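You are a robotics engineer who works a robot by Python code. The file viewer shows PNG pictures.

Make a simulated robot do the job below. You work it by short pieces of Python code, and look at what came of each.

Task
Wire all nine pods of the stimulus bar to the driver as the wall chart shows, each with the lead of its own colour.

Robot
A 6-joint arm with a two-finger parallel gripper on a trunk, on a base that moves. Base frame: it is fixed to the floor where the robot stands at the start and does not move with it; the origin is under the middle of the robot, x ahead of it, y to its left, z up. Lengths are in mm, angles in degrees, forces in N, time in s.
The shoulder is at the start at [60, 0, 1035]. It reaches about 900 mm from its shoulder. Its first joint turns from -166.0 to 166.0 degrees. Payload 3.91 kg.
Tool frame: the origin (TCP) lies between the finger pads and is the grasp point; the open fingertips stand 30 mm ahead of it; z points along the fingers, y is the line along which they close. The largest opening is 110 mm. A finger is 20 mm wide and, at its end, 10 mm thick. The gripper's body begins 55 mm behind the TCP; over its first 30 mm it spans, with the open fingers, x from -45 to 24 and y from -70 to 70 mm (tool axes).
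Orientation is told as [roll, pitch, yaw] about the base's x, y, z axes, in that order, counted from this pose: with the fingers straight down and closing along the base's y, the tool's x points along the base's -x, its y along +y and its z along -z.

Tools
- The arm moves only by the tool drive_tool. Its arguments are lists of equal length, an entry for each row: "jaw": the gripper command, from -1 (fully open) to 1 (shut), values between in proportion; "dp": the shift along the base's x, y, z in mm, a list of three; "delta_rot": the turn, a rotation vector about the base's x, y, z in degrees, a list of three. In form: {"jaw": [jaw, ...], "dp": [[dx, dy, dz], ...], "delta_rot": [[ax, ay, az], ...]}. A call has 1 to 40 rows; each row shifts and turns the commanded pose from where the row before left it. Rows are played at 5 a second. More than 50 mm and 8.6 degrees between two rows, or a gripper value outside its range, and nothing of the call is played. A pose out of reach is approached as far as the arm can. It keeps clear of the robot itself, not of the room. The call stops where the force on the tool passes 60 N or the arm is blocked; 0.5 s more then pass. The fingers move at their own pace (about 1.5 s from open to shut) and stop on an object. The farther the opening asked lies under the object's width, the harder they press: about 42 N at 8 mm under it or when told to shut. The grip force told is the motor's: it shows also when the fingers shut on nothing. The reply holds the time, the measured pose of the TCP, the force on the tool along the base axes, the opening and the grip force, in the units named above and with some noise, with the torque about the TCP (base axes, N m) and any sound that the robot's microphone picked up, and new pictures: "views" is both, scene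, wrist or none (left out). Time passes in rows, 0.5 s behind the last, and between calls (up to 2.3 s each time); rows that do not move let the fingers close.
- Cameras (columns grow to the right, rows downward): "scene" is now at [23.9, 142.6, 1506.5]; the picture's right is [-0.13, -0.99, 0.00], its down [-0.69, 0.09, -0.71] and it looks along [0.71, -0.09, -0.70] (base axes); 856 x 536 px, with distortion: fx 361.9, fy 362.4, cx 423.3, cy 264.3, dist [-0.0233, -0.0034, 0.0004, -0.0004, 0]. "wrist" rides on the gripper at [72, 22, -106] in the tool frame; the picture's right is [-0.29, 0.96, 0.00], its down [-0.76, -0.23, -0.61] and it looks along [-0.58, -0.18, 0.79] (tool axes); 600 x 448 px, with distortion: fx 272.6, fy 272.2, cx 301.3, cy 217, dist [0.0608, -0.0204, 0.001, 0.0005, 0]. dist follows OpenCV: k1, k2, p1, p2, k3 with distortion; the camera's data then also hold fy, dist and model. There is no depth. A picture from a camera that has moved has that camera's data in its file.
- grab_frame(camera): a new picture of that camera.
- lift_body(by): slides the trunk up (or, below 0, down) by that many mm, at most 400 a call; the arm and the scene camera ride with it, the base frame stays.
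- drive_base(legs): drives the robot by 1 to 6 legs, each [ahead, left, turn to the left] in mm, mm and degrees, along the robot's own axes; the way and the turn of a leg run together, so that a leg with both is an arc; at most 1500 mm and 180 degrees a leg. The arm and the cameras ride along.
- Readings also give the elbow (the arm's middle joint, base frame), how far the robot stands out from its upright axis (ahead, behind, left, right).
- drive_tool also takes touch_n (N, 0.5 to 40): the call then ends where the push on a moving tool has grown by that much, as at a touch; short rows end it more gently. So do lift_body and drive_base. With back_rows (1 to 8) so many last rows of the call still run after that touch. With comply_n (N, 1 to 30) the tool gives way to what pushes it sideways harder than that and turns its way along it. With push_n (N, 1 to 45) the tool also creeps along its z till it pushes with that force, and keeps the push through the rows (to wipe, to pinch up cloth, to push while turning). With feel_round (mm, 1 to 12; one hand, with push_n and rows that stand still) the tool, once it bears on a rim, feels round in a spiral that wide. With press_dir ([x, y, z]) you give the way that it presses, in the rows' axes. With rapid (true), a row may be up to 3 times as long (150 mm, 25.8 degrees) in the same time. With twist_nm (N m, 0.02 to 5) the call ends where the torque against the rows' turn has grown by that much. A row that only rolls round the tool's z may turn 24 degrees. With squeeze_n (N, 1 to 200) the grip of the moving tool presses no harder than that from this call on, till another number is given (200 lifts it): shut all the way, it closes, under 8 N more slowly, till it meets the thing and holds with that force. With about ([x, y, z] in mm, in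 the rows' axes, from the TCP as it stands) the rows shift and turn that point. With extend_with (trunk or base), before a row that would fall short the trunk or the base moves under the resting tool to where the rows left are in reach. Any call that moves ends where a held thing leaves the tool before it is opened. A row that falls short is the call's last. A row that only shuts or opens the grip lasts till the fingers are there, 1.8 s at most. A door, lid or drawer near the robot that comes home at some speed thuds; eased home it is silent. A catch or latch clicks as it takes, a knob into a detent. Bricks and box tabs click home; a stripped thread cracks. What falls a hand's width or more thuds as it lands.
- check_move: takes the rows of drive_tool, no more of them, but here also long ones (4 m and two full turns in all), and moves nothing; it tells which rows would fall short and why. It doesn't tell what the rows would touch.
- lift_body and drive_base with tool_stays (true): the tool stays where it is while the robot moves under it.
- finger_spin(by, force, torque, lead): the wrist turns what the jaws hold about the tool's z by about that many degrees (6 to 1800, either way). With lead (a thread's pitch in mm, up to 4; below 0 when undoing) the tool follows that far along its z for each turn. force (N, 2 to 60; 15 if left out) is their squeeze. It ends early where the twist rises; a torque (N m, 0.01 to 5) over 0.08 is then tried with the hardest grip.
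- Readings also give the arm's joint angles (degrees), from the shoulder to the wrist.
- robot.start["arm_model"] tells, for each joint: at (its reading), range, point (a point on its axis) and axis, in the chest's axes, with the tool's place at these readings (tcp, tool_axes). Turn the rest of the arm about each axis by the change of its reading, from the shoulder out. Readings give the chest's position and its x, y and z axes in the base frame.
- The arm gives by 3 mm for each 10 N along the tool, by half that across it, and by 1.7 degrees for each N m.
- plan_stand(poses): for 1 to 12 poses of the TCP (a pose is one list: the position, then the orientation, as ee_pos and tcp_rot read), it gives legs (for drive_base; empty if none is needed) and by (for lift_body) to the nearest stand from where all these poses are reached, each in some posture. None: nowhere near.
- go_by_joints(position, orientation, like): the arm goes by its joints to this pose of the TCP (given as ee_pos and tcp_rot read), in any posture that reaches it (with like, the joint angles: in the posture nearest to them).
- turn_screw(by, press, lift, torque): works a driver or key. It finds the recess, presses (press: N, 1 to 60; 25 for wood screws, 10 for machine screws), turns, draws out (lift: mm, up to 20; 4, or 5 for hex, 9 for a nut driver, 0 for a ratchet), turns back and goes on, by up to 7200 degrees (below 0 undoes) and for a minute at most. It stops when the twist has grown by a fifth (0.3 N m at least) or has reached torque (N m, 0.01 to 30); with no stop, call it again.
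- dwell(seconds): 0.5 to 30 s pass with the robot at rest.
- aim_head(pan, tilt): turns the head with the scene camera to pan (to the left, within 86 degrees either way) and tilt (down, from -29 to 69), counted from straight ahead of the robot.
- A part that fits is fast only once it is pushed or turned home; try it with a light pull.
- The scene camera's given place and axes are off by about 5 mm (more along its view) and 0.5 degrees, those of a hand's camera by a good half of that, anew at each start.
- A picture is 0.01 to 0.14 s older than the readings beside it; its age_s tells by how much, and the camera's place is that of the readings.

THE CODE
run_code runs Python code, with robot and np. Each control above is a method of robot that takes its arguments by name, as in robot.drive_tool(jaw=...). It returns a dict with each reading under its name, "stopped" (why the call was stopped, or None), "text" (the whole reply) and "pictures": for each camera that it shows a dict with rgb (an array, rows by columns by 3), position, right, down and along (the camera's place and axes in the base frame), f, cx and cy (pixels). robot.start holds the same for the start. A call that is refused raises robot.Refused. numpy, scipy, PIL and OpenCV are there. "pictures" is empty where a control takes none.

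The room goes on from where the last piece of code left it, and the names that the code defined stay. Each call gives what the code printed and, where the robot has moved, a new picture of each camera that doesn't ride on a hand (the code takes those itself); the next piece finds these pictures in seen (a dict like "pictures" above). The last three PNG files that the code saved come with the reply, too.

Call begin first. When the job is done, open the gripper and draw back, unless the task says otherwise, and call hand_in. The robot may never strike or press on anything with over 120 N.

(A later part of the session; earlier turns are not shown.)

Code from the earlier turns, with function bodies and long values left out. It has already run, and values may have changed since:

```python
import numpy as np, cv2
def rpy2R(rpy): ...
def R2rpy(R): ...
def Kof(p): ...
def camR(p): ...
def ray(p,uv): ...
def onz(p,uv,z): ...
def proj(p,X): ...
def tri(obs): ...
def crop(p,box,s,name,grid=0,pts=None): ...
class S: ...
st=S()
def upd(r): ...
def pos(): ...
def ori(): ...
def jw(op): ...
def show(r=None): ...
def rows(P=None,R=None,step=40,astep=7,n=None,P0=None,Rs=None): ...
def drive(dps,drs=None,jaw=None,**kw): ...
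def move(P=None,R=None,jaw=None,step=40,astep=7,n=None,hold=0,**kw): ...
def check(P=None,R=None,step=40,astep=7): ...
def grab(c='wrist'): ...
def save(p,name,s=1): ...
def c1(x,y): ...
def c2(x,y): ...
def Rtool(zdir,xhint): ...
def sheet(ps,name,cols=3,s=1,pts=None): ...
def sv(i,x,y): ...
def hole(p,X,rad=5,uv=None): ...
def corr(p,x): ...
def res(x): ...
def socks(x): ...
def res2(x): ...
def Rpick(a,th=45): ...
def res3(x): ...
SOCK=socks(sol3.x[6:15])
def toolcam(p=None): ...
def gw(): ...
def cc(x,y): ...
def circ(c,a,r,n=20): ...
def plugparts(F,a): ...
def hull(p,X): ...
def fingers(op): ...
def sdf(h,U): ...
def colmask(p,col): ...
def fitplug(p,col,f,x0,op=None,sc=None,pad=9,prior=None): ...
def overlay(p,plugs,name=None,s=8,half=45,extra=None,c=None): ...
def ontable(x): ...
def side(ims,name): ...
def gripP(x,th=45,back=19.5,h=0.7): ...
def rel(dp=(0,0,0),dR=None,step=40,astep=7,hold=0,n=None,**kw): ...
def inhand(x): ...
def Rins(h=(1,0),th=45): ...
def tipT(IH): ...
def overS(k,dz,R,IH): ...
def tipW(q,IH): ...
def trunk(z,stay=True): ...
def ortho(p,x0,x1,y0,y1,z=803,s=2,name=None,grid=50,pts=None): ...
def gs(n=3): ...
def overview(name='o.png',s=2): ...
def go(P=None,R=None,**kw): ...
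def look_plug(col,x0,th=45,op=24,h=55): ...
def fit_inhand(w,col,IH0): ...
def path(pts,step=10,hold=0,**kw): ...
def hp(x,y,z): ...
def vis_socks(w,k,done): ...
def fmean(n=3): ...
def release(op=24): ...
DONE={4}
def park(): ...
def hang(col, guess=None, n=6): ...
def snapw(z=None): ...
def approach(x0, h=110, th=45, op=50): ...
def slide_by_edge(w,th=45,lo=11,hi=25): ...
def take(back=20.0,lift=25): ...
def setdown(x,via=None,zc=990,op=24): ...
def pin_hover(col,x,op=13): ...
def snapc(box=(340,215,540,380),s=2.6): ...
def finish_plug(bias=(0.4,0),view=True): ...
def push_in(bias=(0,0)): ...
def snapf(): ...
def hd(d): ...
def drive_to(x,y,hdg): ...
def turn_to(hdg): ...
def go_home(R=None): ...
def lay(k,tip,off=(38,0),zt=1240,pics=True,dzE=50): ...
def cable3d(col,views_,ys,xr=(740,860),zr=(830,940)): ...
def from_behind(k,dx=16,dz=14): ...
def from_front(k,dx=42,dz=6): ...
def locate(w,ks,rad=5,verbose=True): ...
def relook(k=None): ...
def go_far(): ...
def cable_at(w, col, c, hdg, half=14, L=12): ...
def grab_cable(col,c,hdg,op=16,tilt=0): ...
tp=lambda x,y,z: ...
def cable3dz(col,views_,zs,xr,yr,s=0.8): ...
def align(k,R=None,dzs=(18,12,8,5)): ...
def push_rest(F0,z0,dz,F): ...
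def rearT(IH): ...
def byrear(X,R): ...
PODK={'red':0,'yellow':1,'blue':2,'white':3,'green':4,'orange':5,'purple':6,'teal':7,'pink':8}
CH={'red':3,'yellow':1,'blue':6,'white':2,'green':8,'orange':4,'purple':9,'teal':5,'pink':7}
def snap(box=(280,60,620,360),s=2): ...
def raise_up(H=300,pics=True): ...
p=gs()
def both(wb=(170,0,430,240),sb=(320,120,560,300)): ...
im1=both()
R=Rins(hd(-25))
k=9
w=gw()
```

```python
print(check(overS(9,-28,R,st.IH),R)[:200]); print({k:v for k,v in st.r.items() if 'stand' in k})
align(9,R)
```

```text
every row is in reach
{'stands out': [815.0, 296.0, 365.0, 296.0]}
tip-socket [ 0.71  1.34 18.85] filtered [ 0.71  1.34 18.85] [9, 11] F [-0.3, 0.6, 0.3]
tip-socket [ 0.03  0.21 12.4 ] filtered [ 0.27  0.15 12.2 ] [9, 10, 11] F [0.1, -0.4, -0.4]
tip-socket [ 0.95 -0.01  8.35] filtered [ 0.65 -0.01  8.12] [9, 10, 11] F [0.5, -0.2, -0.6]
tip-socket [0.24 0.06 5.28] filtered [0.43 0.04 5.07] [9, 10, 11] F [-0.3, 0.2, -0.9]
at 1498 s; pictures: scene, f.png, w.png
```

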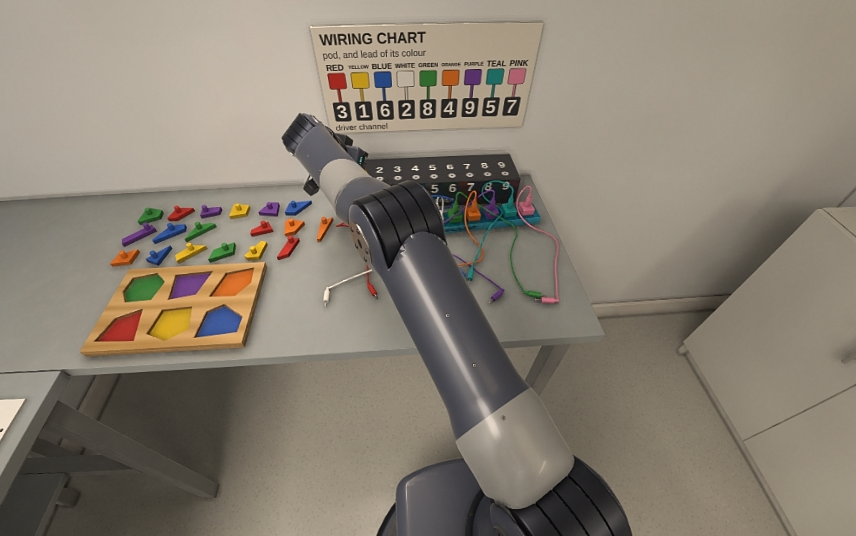

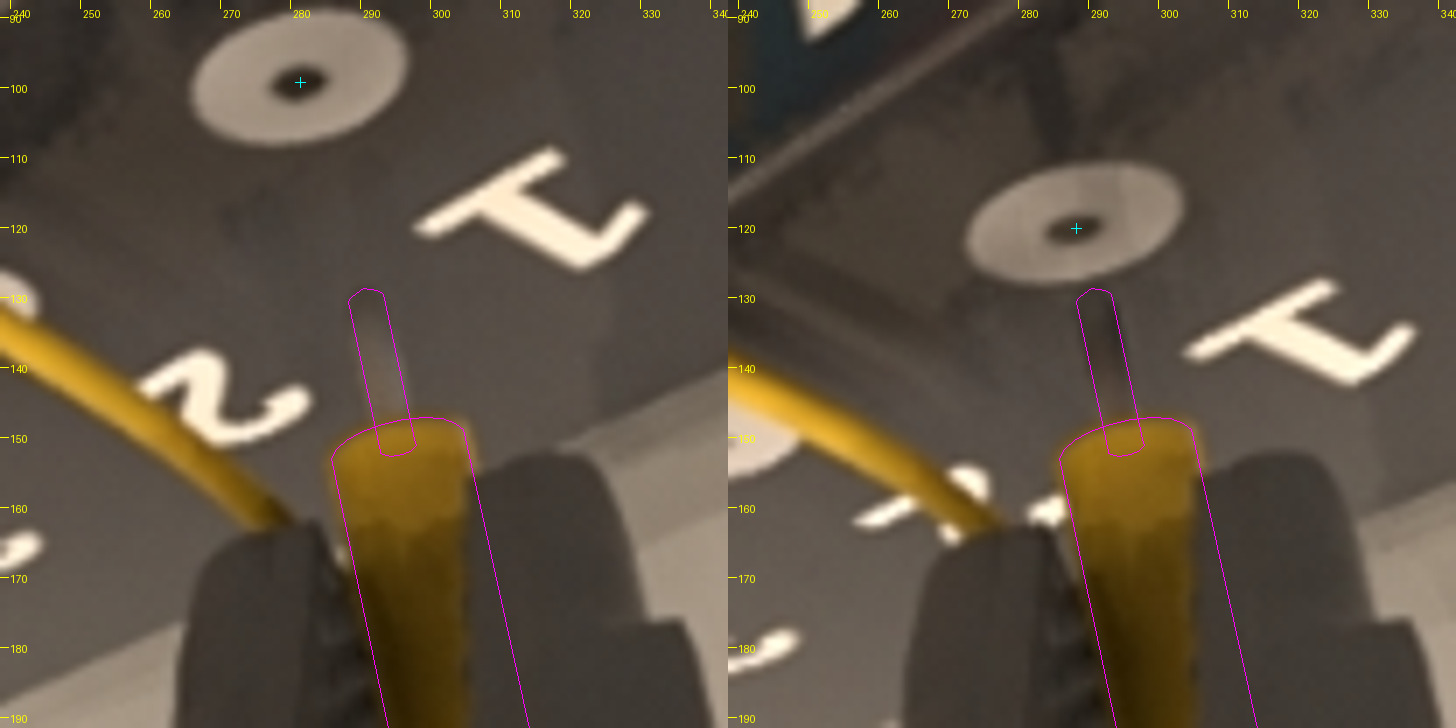

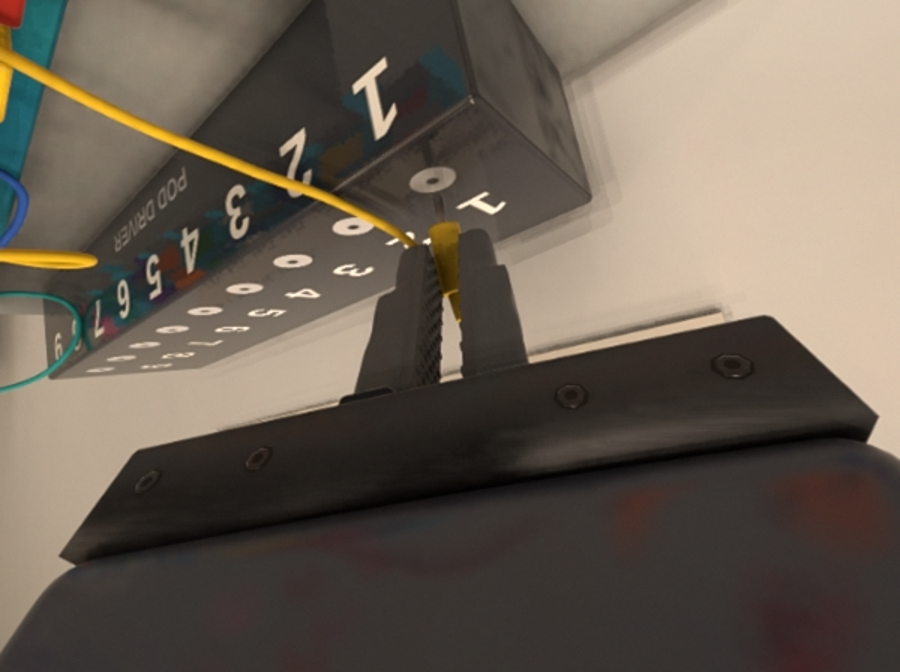

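```python
finish_plug(bias=(0.4,-0.1)); print(DONE)
```

```text
cmd -4 z -3.6 [ 0.42 -0.65  0.69]
 cmd -6 z -4.8 [ 0.39 -1.61  2.74]
 cmd -8 z -7.4 [ 0.37 -1.5   2.57]
 cmd -10 z -8.0 [ 1.   -0.1   3.88]
 cmd -13 z -8.8 [0.68 0.   6.17]
 cmd -16 z -10.4 [ 0.22 -1.6   9.49]
 cmd -19 z -14.6 [ 0.64 -0.1   7.82]
 cmd -22 z -13.1 [ 0.78 -0.82 12.62]
 cmd -24 z -13.2 [ 0.99 -0.8  15.76]
locate [] shift [0. 0. 0.] [0. 0. 0.] res []
pressed tip [  0.85  -0.74 -13.1 ]
seated True
  pull -15.8 -12.8 [0.67 0.23 2.4 ]
  pull -14.8 -12.8 [0.8  0.73 2.64]
  pull -13.8 -12.7 [ 1.16  1.68 -1.11]
  pull -12.8 -12.7 [ 1.69  2.46 -2.06]
  pull -11.8 -13.8 [ 1.75  3.19 -5.15]
held True reseated with [0.31 2.53 2.23]
{0, 1, 2, 3, 4, 5, 6, 7, 8, 9}
at 1534 s; pictures: scene, g.png, w.png, o.png
```

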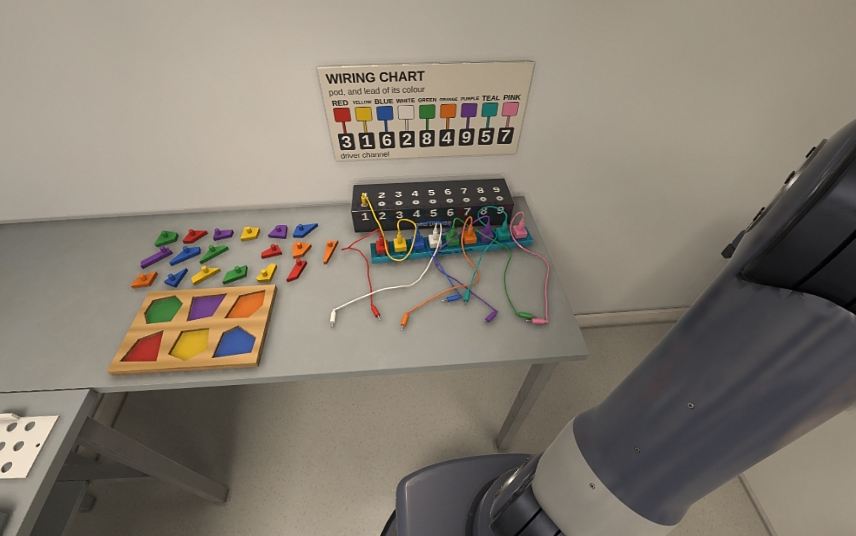

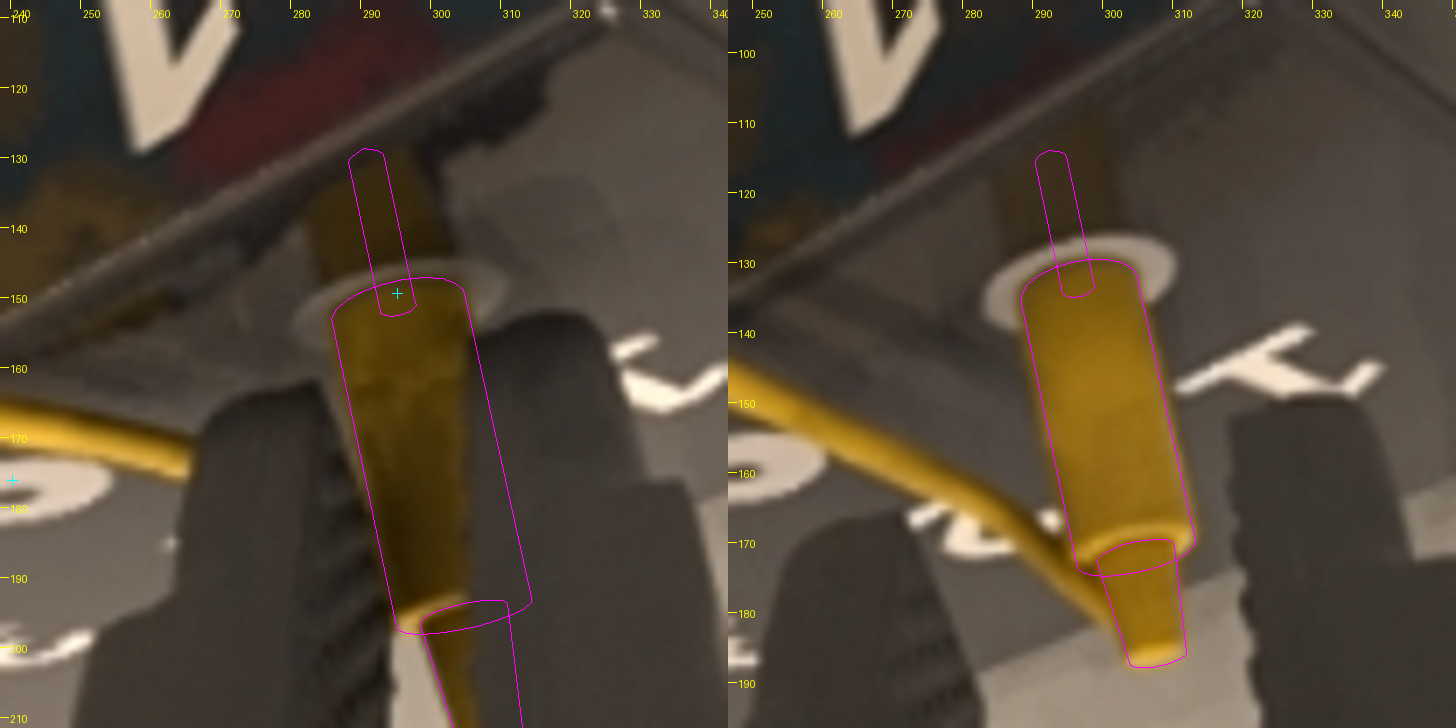

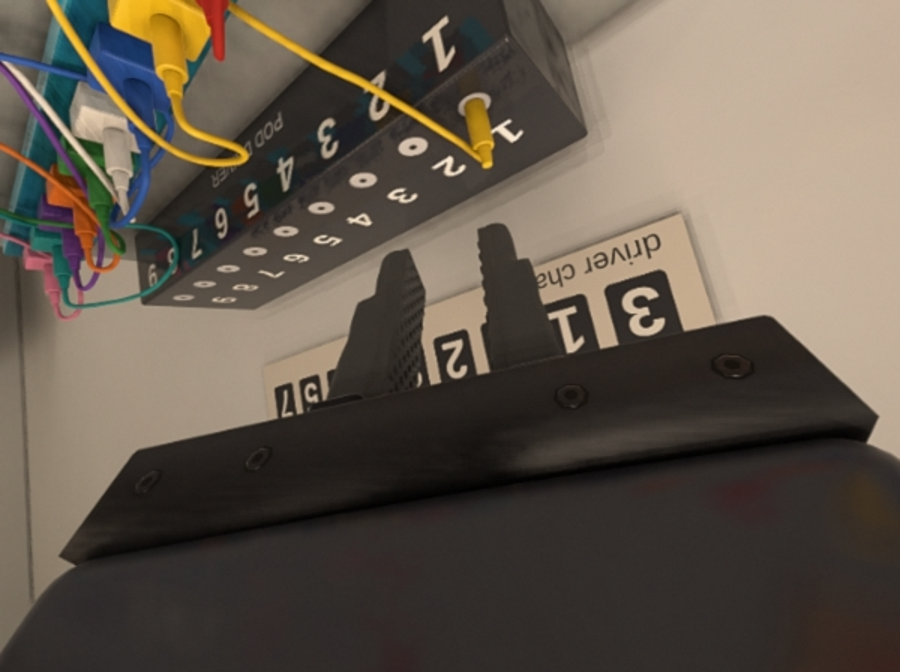

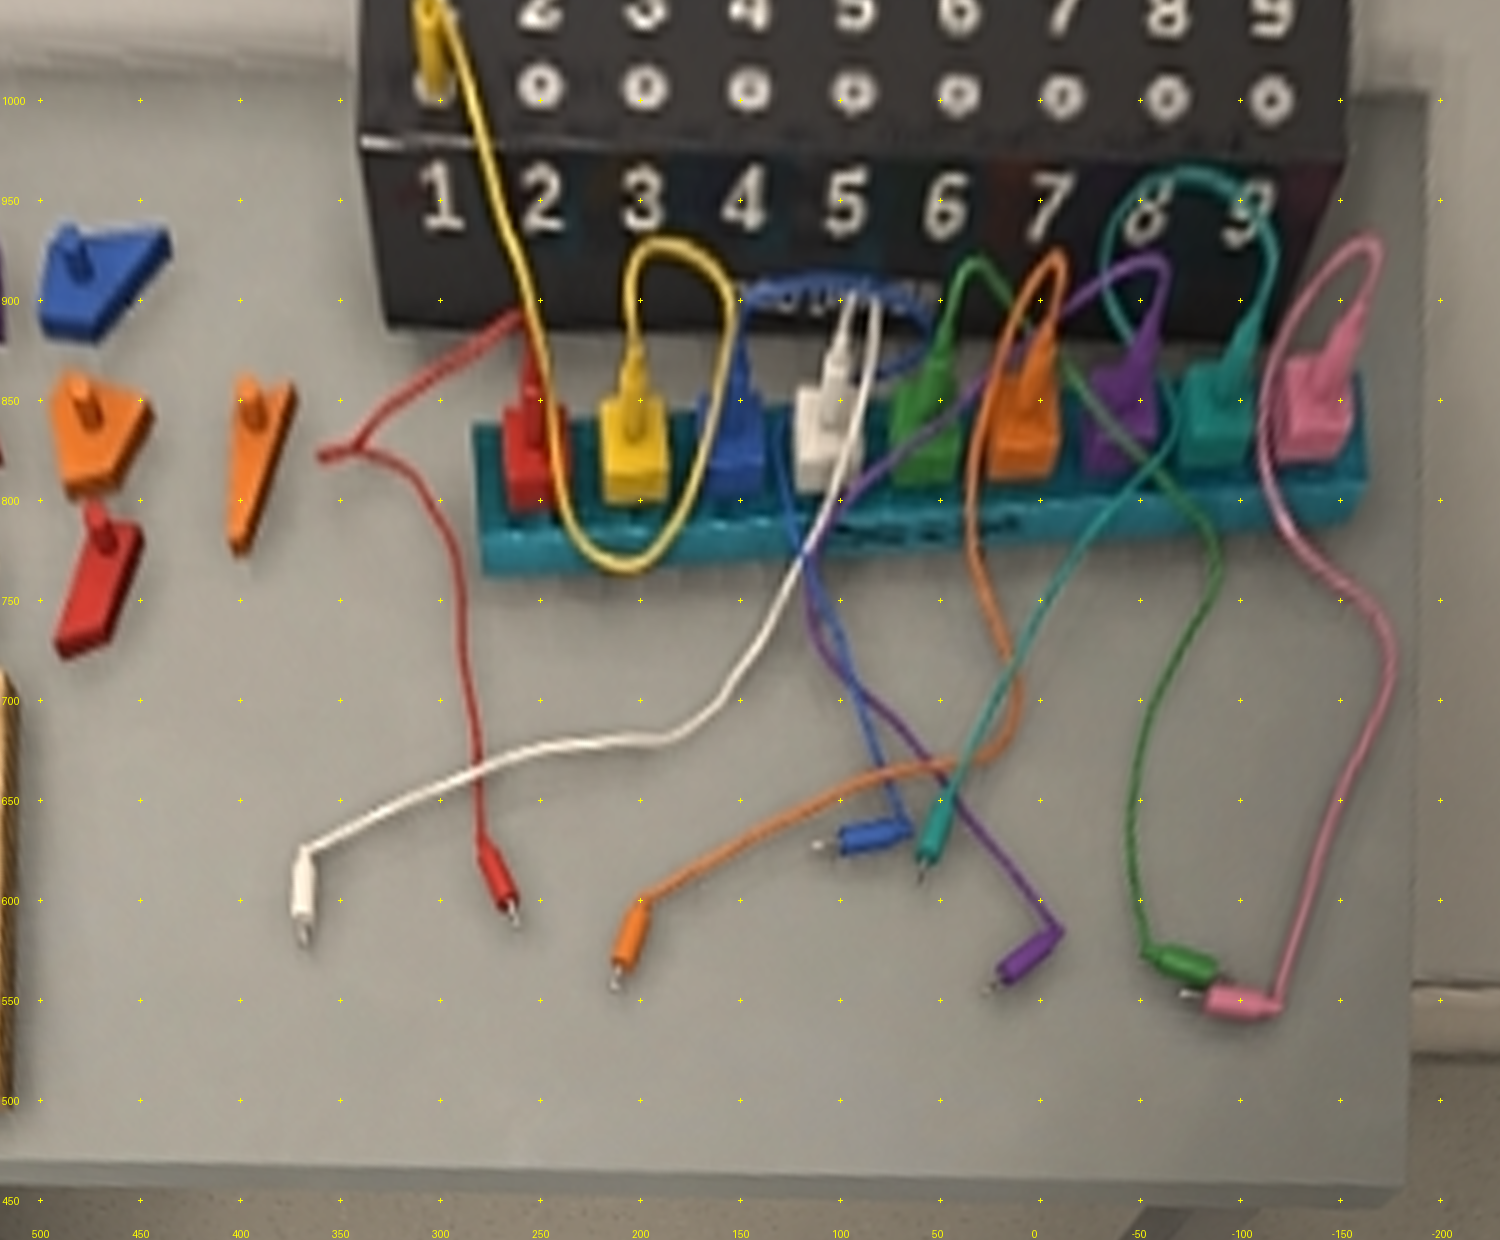

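```python
x0=[588,368,181]
approach(x0,h=100); look_plug('white',x0,op=22)
```

```text
Traceback (most recent call last):
  File "code118", line 2, in <module>
    approach(x0,h=100); look_plug('white',x0,op=22)
    ~~~~~~~~^^^^^^^^^^
  File "code54", line 11, in approach
    st.jaw=jw(op); path(pts,step=25); show()
                   ~~~~^^^^^^^^^^^^^
  File "code34", line 13, in path
    if 'every row' not in t: raise RuntimeError('unreachable '+t)
                             ^^^^^^^^^^^^^^^^^^^^^^^^^^^^^^^^^^^^
RuntimeError: unreachable would fall short: row 10 (row 10: joint 5 at its end (1 is at the shoulder); short by 17.0 mm and 8.0 degrees; no clear posture reaches the last pose from here; it does with the base 100.0 mm ahead and 0.0 to the left; it does with the tool turned by [8.0, -11.0, -8.0] degrees about the base axes; with extend_with the robot looks for a place from which the rows are in reach)
at 1534 s; pictures: scene
```

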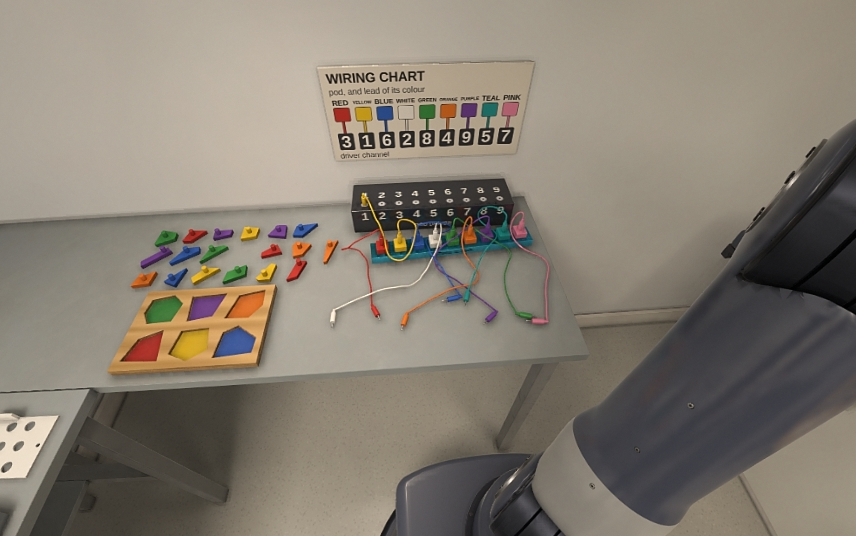

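```python
print(st.r['stands out'], st.r['robot x, y, heading'], st.r['chest position'])
def pose6(P,R): return [float(v) for v in np.r_[P,R2rpy(R)]]
P,R=gripP(x0)
r=robot.plan_stand(poses=[pose6(P,R),pose6(P+[0,0,100],R),pose6(overS(10,-20,Rins(hd(-25)),st.IH),Rins(hd(-25)))]); print(r['text'])
for h in (0,30,60,100): print(h,check(P+[0,0,h],R)[:400])
print(robot.start['arm_model'])
```

```text
[360.0, 296.0, 296.0, 412.0] [100.5, 63.6, -0.5] [99.8, 59.3, 1033.3]
legs: [[150.0, 75.0, 0.0]]
by: 0.0
0 would fall short: row 19 (row 19: joint 5 at its end (1 is at the shoulder); short by 6.0 mm and 0.0 degrees; the last pose is in reach with the trunk moved by 50.0 mm; with extend_with the robot looks for a place from which the rows are in reach)
30 would fall short: row 19 (row 19: joint 5 at its end (1 is at the shoulder); short by 11.0 mm and 1.0 degrees; the last pose is in reach with the trunk moved by 100.0 mm; with extend_with the robot looks for a place from which the rows are in reach)
60 would fall short: row 19 (row 19: joint 5 at its end (1 is at the shoulder); short by 20.0 mm and 2.0 degrees; the last pose is in reach with the trunk moved by 100.0 mm; with extend_with the robot looks for a place from which the rows are in reach)
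100 would fall short: row 18 (row 18: joint 5 at its end (1 is at the shoulder); short by 41.0 mm and 3.0 degrees; no clear posture reaches the last pose from here; it does with the base 100.0 mm ahead and 0.0 to the left; it does with the tool turned by [8.0, -11.0, -8.0] degrees about the base axes; with extend_with the robot looks for a place from which the rows are in reach)
{'at': [-14.2, 5.94, 0.0, 89.86, 0.0, 84.2, 14.2], 'range': [[-164.0, 164.0], [-84.0, 118.0], [0.0, 0.0], [2.0, 152.0], [-164.0, 164.0], [-115.0, 115.0], [-172.0, 172.0]], 'point': [[59.8, -0.5, -165.5], [59.7, -0.6, 0.2], [70.7, 2.1, 108.8], [67.3, 1.1, 365.3], [168.0, 26.6, 324.7], [388.4, 82.4, 301.7], [388.4, 82.4, 231.7]], 'axis': [[0.0002, 0.0006, -1.0], [-0.2453, 0.9695, 0.0005], [0.0, 0.0, 0.0], [-0.2453, 0.9695, 0.0005], [0.9645, 0.2441, -0.1007], [-0.2453, 0.9695, 0.0005], [0.0003, 0.0006, -1.0]], 'slides': [False, False, False, False, False, False, False], 'tcp': [388.5, 82.5, 96.7], 'tool_axes': [[-1.0, 0.0, -0.0003], [0.0, 1.0, 0.0006], [0.0003, 0.0006, -1.0]]}
at 1534 s; pictures: scene
```

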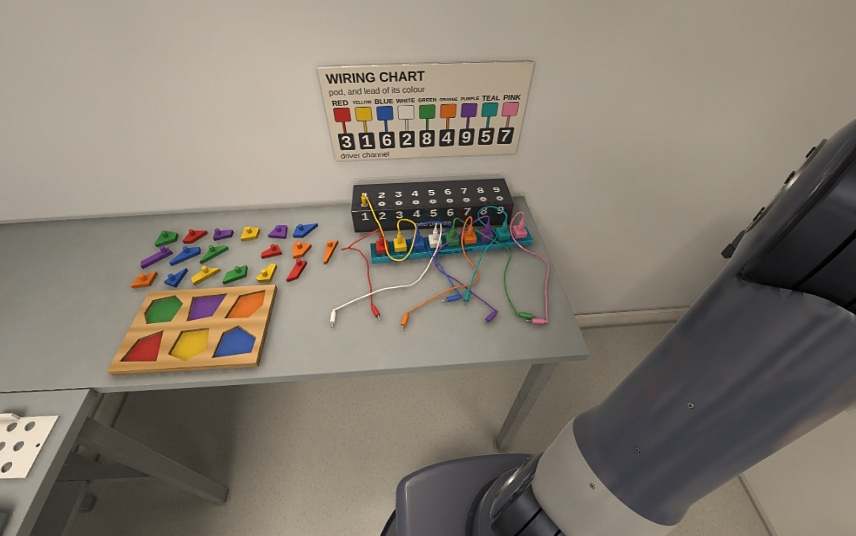

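```python
drive_to(138,200,0); print(st.r['robot x, y, heading'])
P,R=gripP(x0); print(check(P+[0,0,100],R)[:300])
approach(x0,h=100); look_plug('white',x0,op=22)
```

```text
[137.2, 195.4, -0.5]
every row is in reach
t 1543.0 pos [623.6, 368.6, 928.7] rot [-0.5, 45.2, 0.7] F [0.0, 0.1, -0.1] T [-0.02, 0.04, 0.03] op 50.0 gf 0.0 stop None q [-17.5, 60.6, 0.0, 53.1, 11.8, 109.9, 15.7] []
far fit [583.83 362.65 177.5 ] 0.91260629180652
near fit [584.67 363.15 178.23] 0.9037925052802226
at 1545 s; pictures: scene, f.png
```

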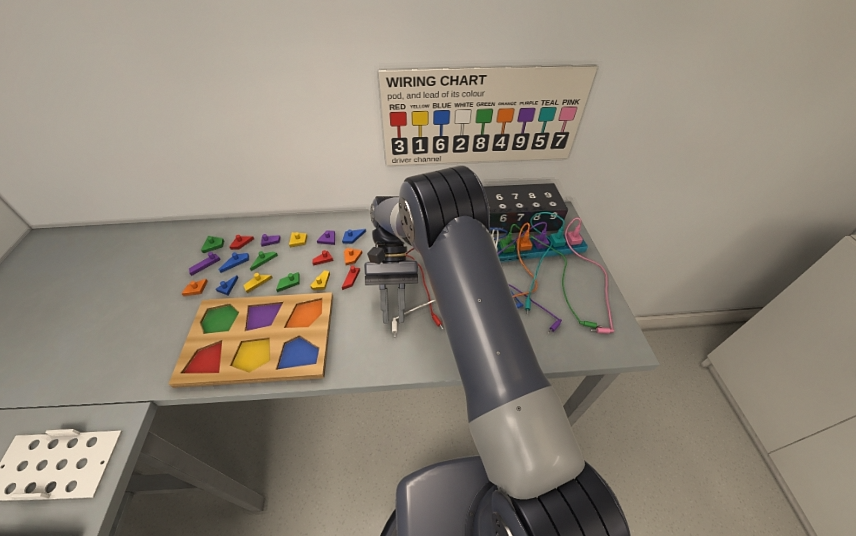

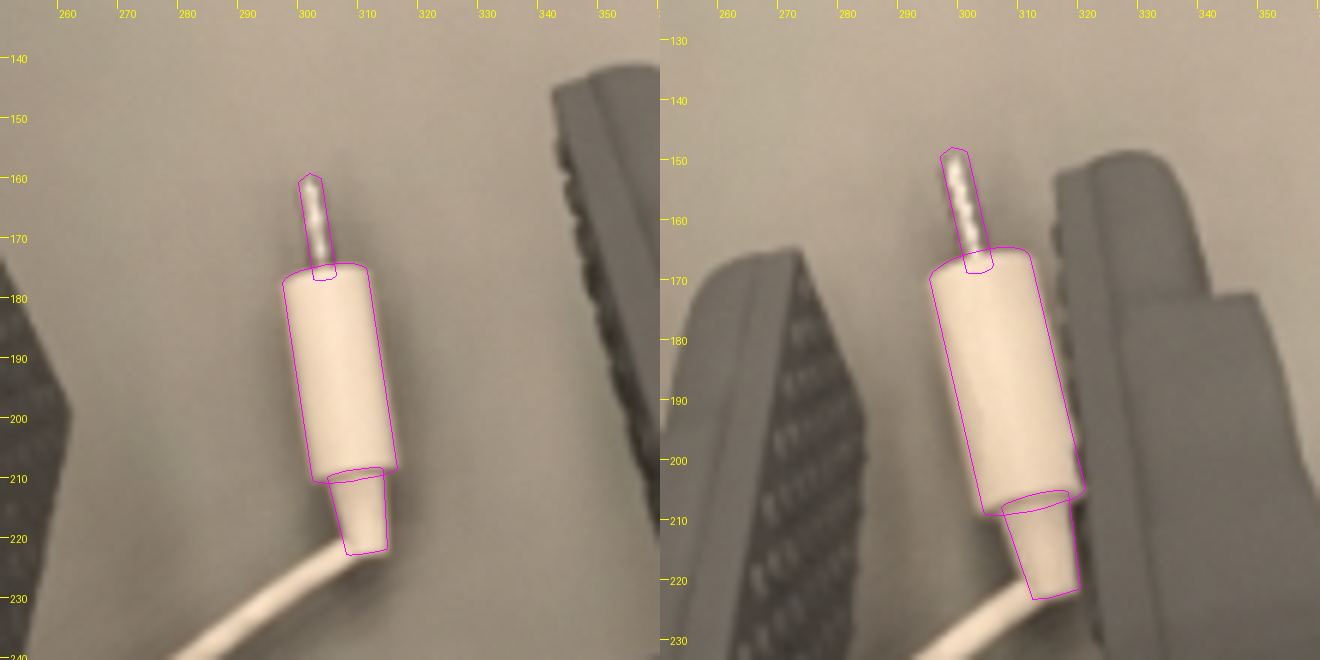

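```python
take(back=20)
```

```text
STOPPED stopped in row 12: the force on the tool changed by as much as was asked; the commanded pose now lies on the row's line, as far along as the tool got
touch True [0.03, 0.23, 0.05] corner height -0.5 0.4
opening 10.7 [-0.3, 0.6, -0.2]
in hand [20.1  5.4  0.   0.1] op 10.7
at 1552 s; pictures: scene, g.png
```

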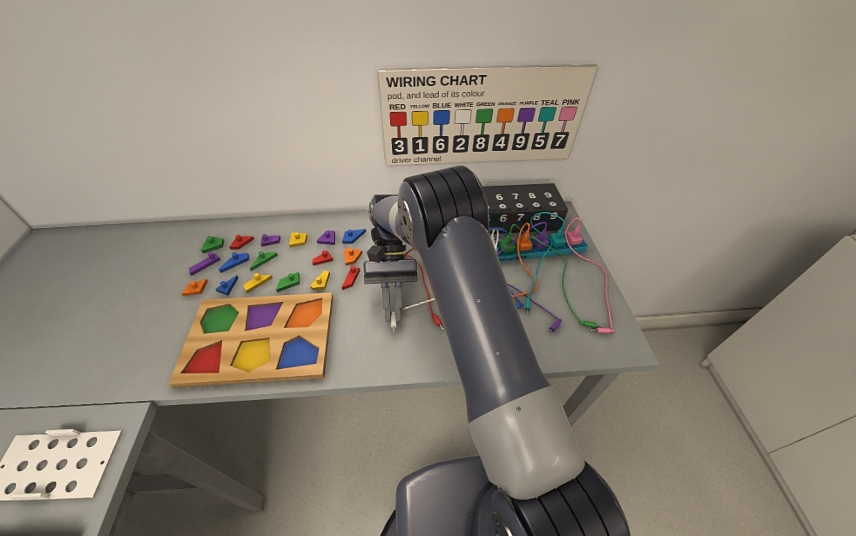

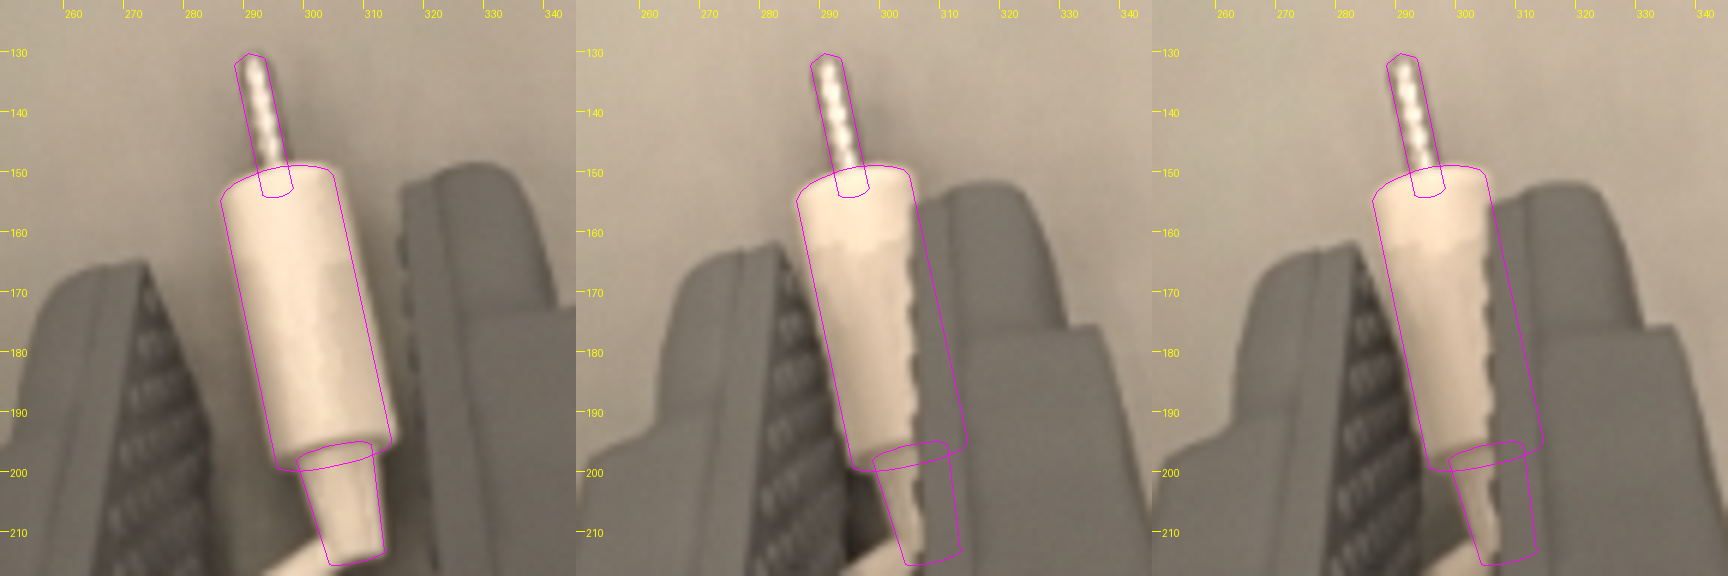

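```python
def snap(s=1.6):
    p=gs(1); u,v=proj(p,np.array([780,80,880.])); return crop(p,(int(u-160),max(0,int(v-170)),int(u+160),max(0,int(v-170))+290),s,None)
def to_driver(yaw,ylow=None,tz=900):
    k=8+CH[st.col]; top=SOCK[PODK[st.col]]+[0,0,36]; y=top[1] if ylow is None else ylow; sg=np.sign(SOCK[k][1]-y); ims=[]
    R=Rins(hd(yaw*0.8),th=68); path([(byrear([845,y,1150],R),R),(byrear([853,y,1060],R),R)],step=8,hold=1)
    trunk(tz); ims.append(gw())
    R=Rins(hd(yaw)); path([(byrear([858,y,990],R),R)],step=6,hold=1); ims.append(gw())
    path([(overS(k,36,R,st.IH)+[-38,-12*sg,0],R)],step=6,hold=1); ims.append(gw())
    path([(overS(k,22,R,st.IH),R)],step=5,hold=3); show(); st.Rd=R
    side([crop(g,(60,0,460,260),1.5,None) for g in ims],'g.png'); save(gw(),'w.png',1.5)
raise_up()
```

```text
[656. 312. 940.] 254
[0.1, -0.2, 0.9]
[ 708.  235. 1073.] 249
[-0.6, 0.3, -0.1]
[ 785.  108. 1178.] 300
[-0.5, 0.8, -1.2]
at 1565 s; pictures: scene, s.png, w.png
```

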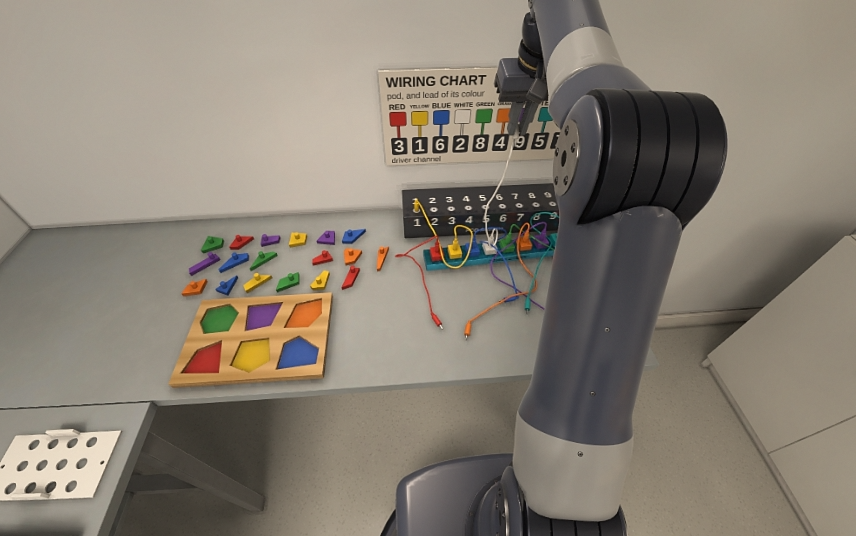

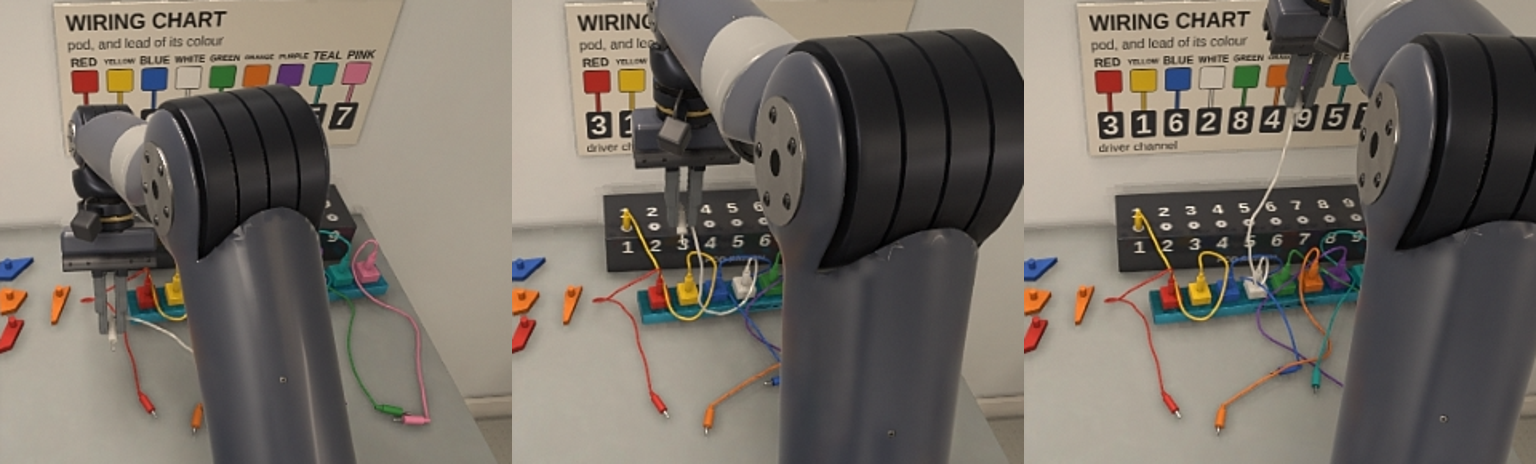

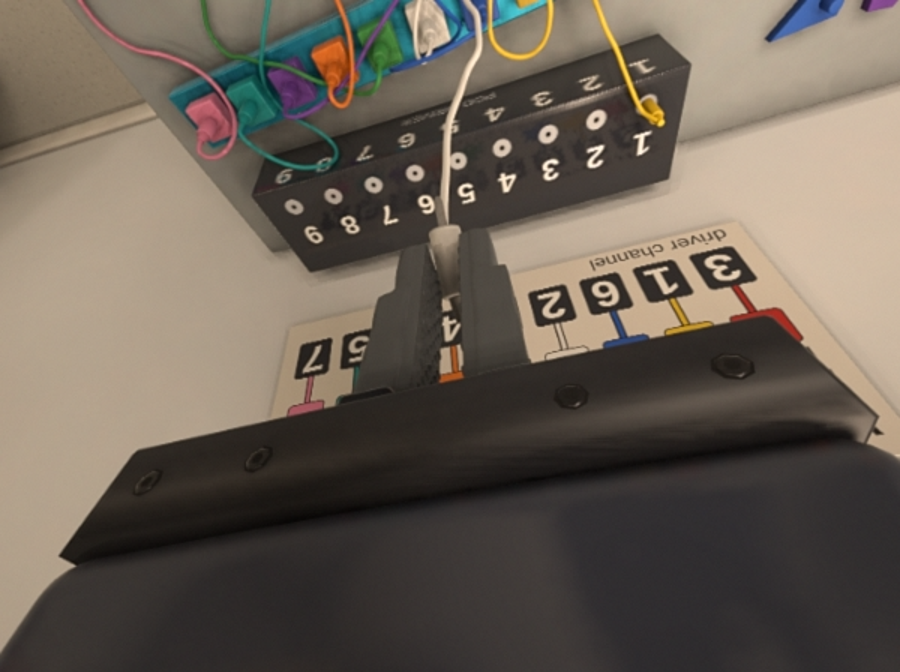

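```python
p=gs(5); crop(p,(440,190,570,330),8,'s.png')
w=gw(); crop(w,(230,0,380,70),8,'g.png')
```

```text
at 1565 s; pictures: s.png, g.png
```

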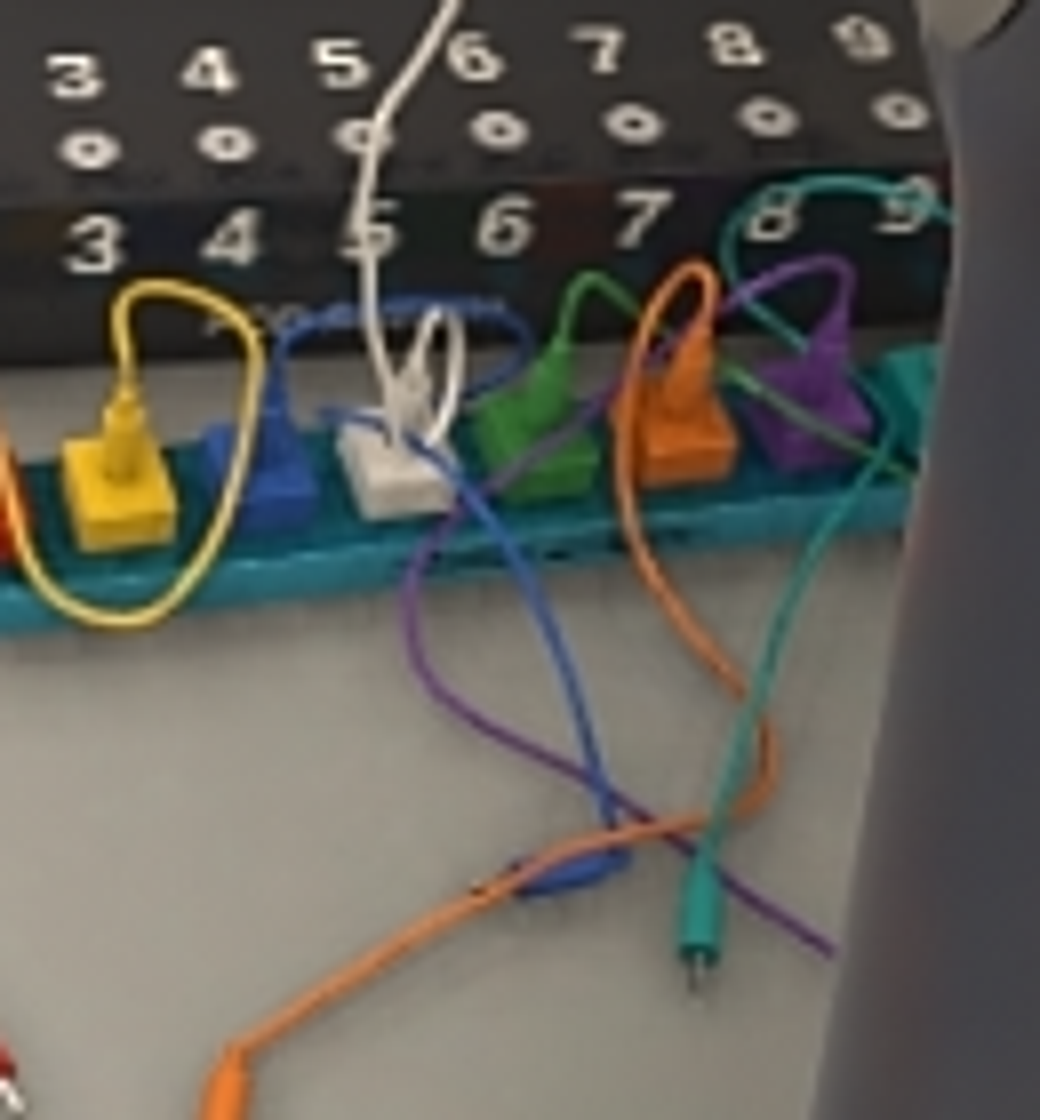

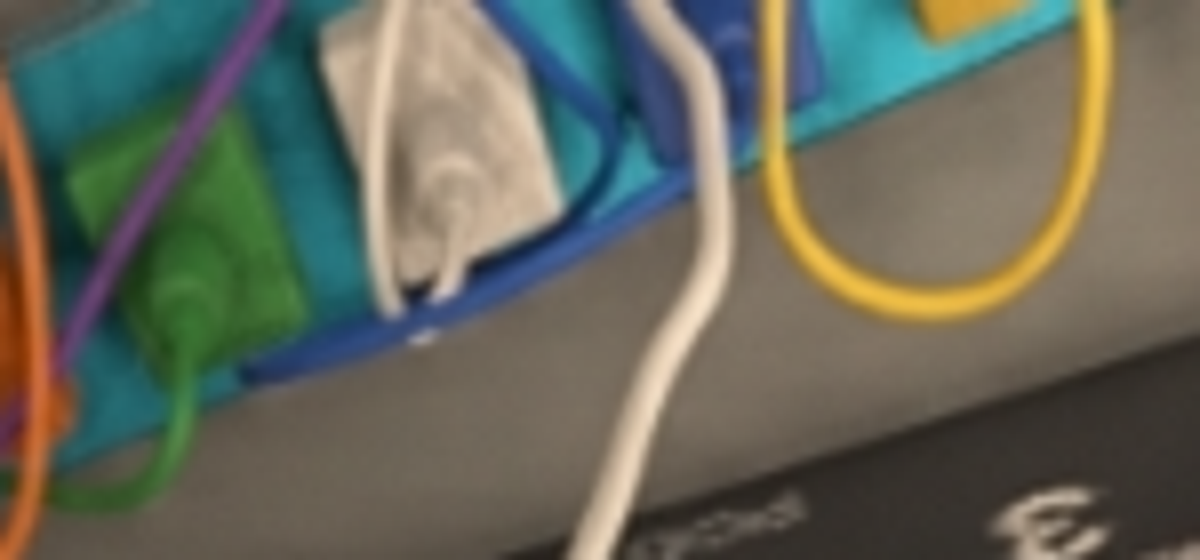

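```python
to_driver(-25,ylow=130)
```

```text
t 1581.5 pos [882.6, 249.8, 948.5] rot [-0.3, -44.5, -24.7] F [0.0, 0.0, 0.0] T [0.0, 0.0, 0.0] op 10.7 gf 41.8 stop None q [-12.1, 45.6, 0.0, 53.0, -34.2, 48.5, 52.0] []
at 1582 s; pictures: scene, g.png, w.png
```

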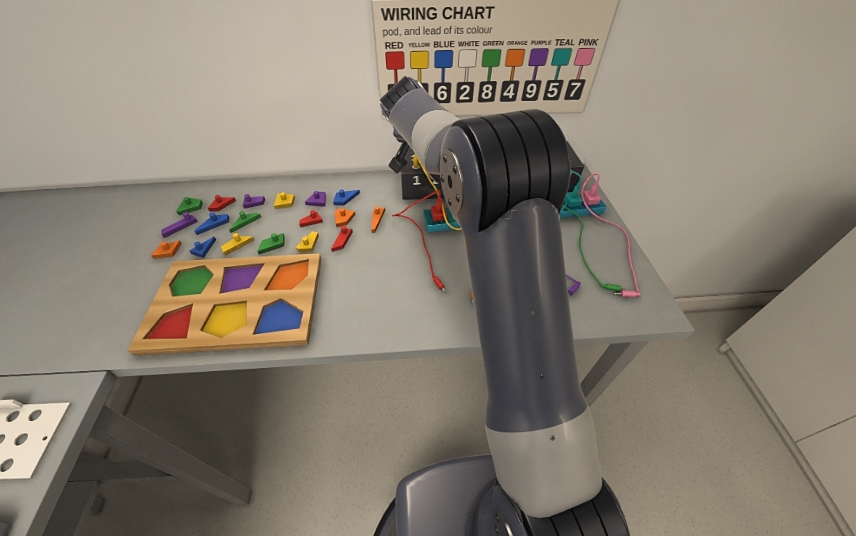

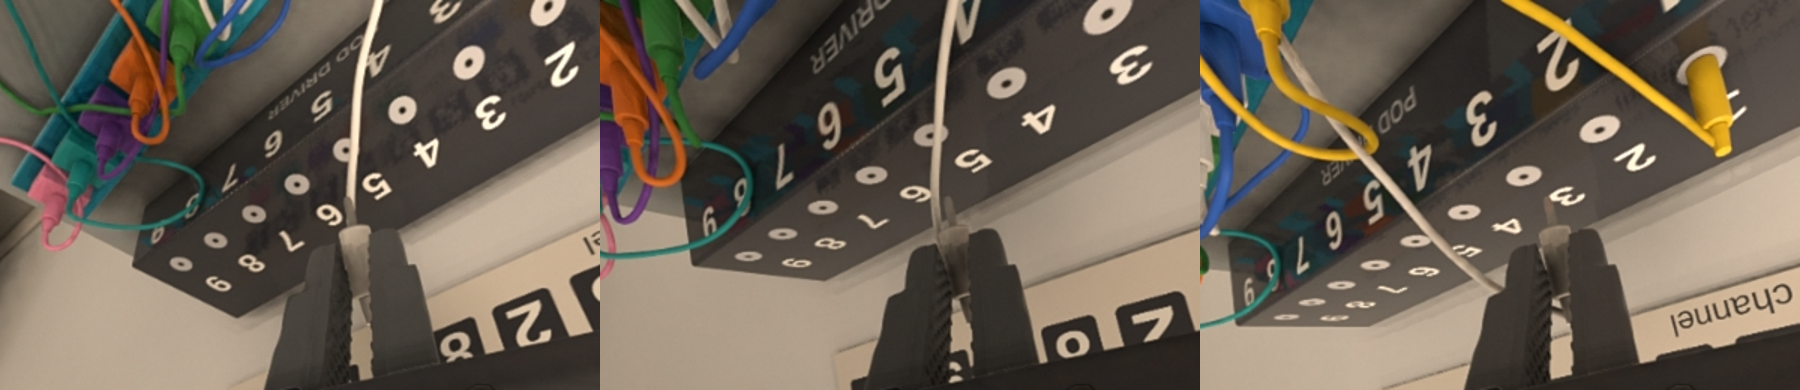

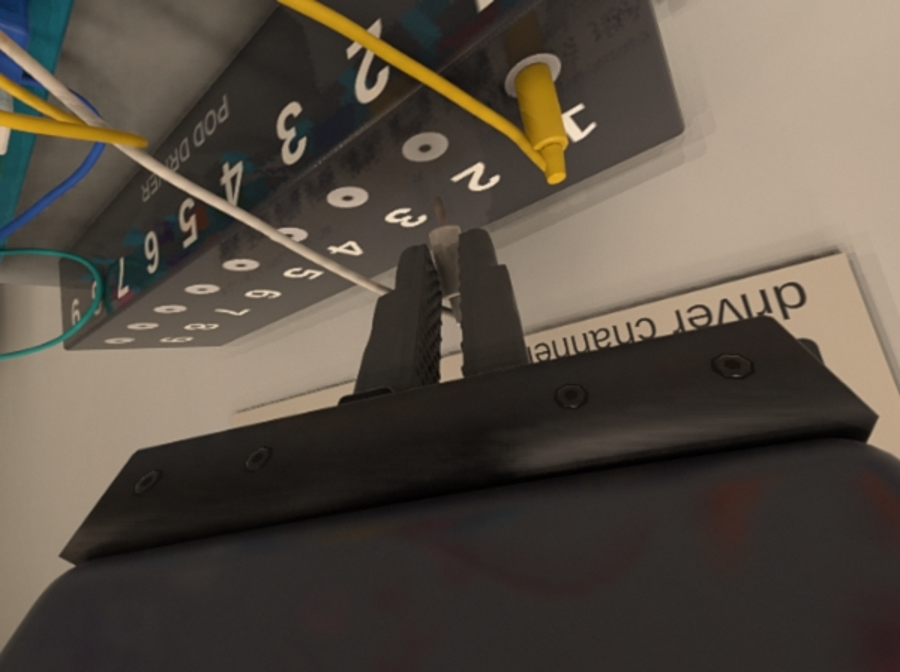

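```python
align(10,st.Rd)
```

```text
tip-socket [ 0.22  0.08 18.69] filtered [ 0.22  0.08 18.69] [10, 11, 12] F [-1.0, 0.8, 0.1]
tip-socket [ 0.21  0.55 11.93] filtered [ 0.36  0.39 11.97] [10, 11] F [0.0, -0.1, 0.3]
tip-socket [1.14 0.24 7.83] filtered [0.71 0.17 7.94] [10, 11] F [0.7, -0.4, 0.4]
tip-socket [ 0.9  -0.59  5.03] filtered [ 0.6  -0.41  5.01] [10, 11] F [0.1, 0.1, 0.7]
at 1585 s; pictures: scene, f.png, w.png
```

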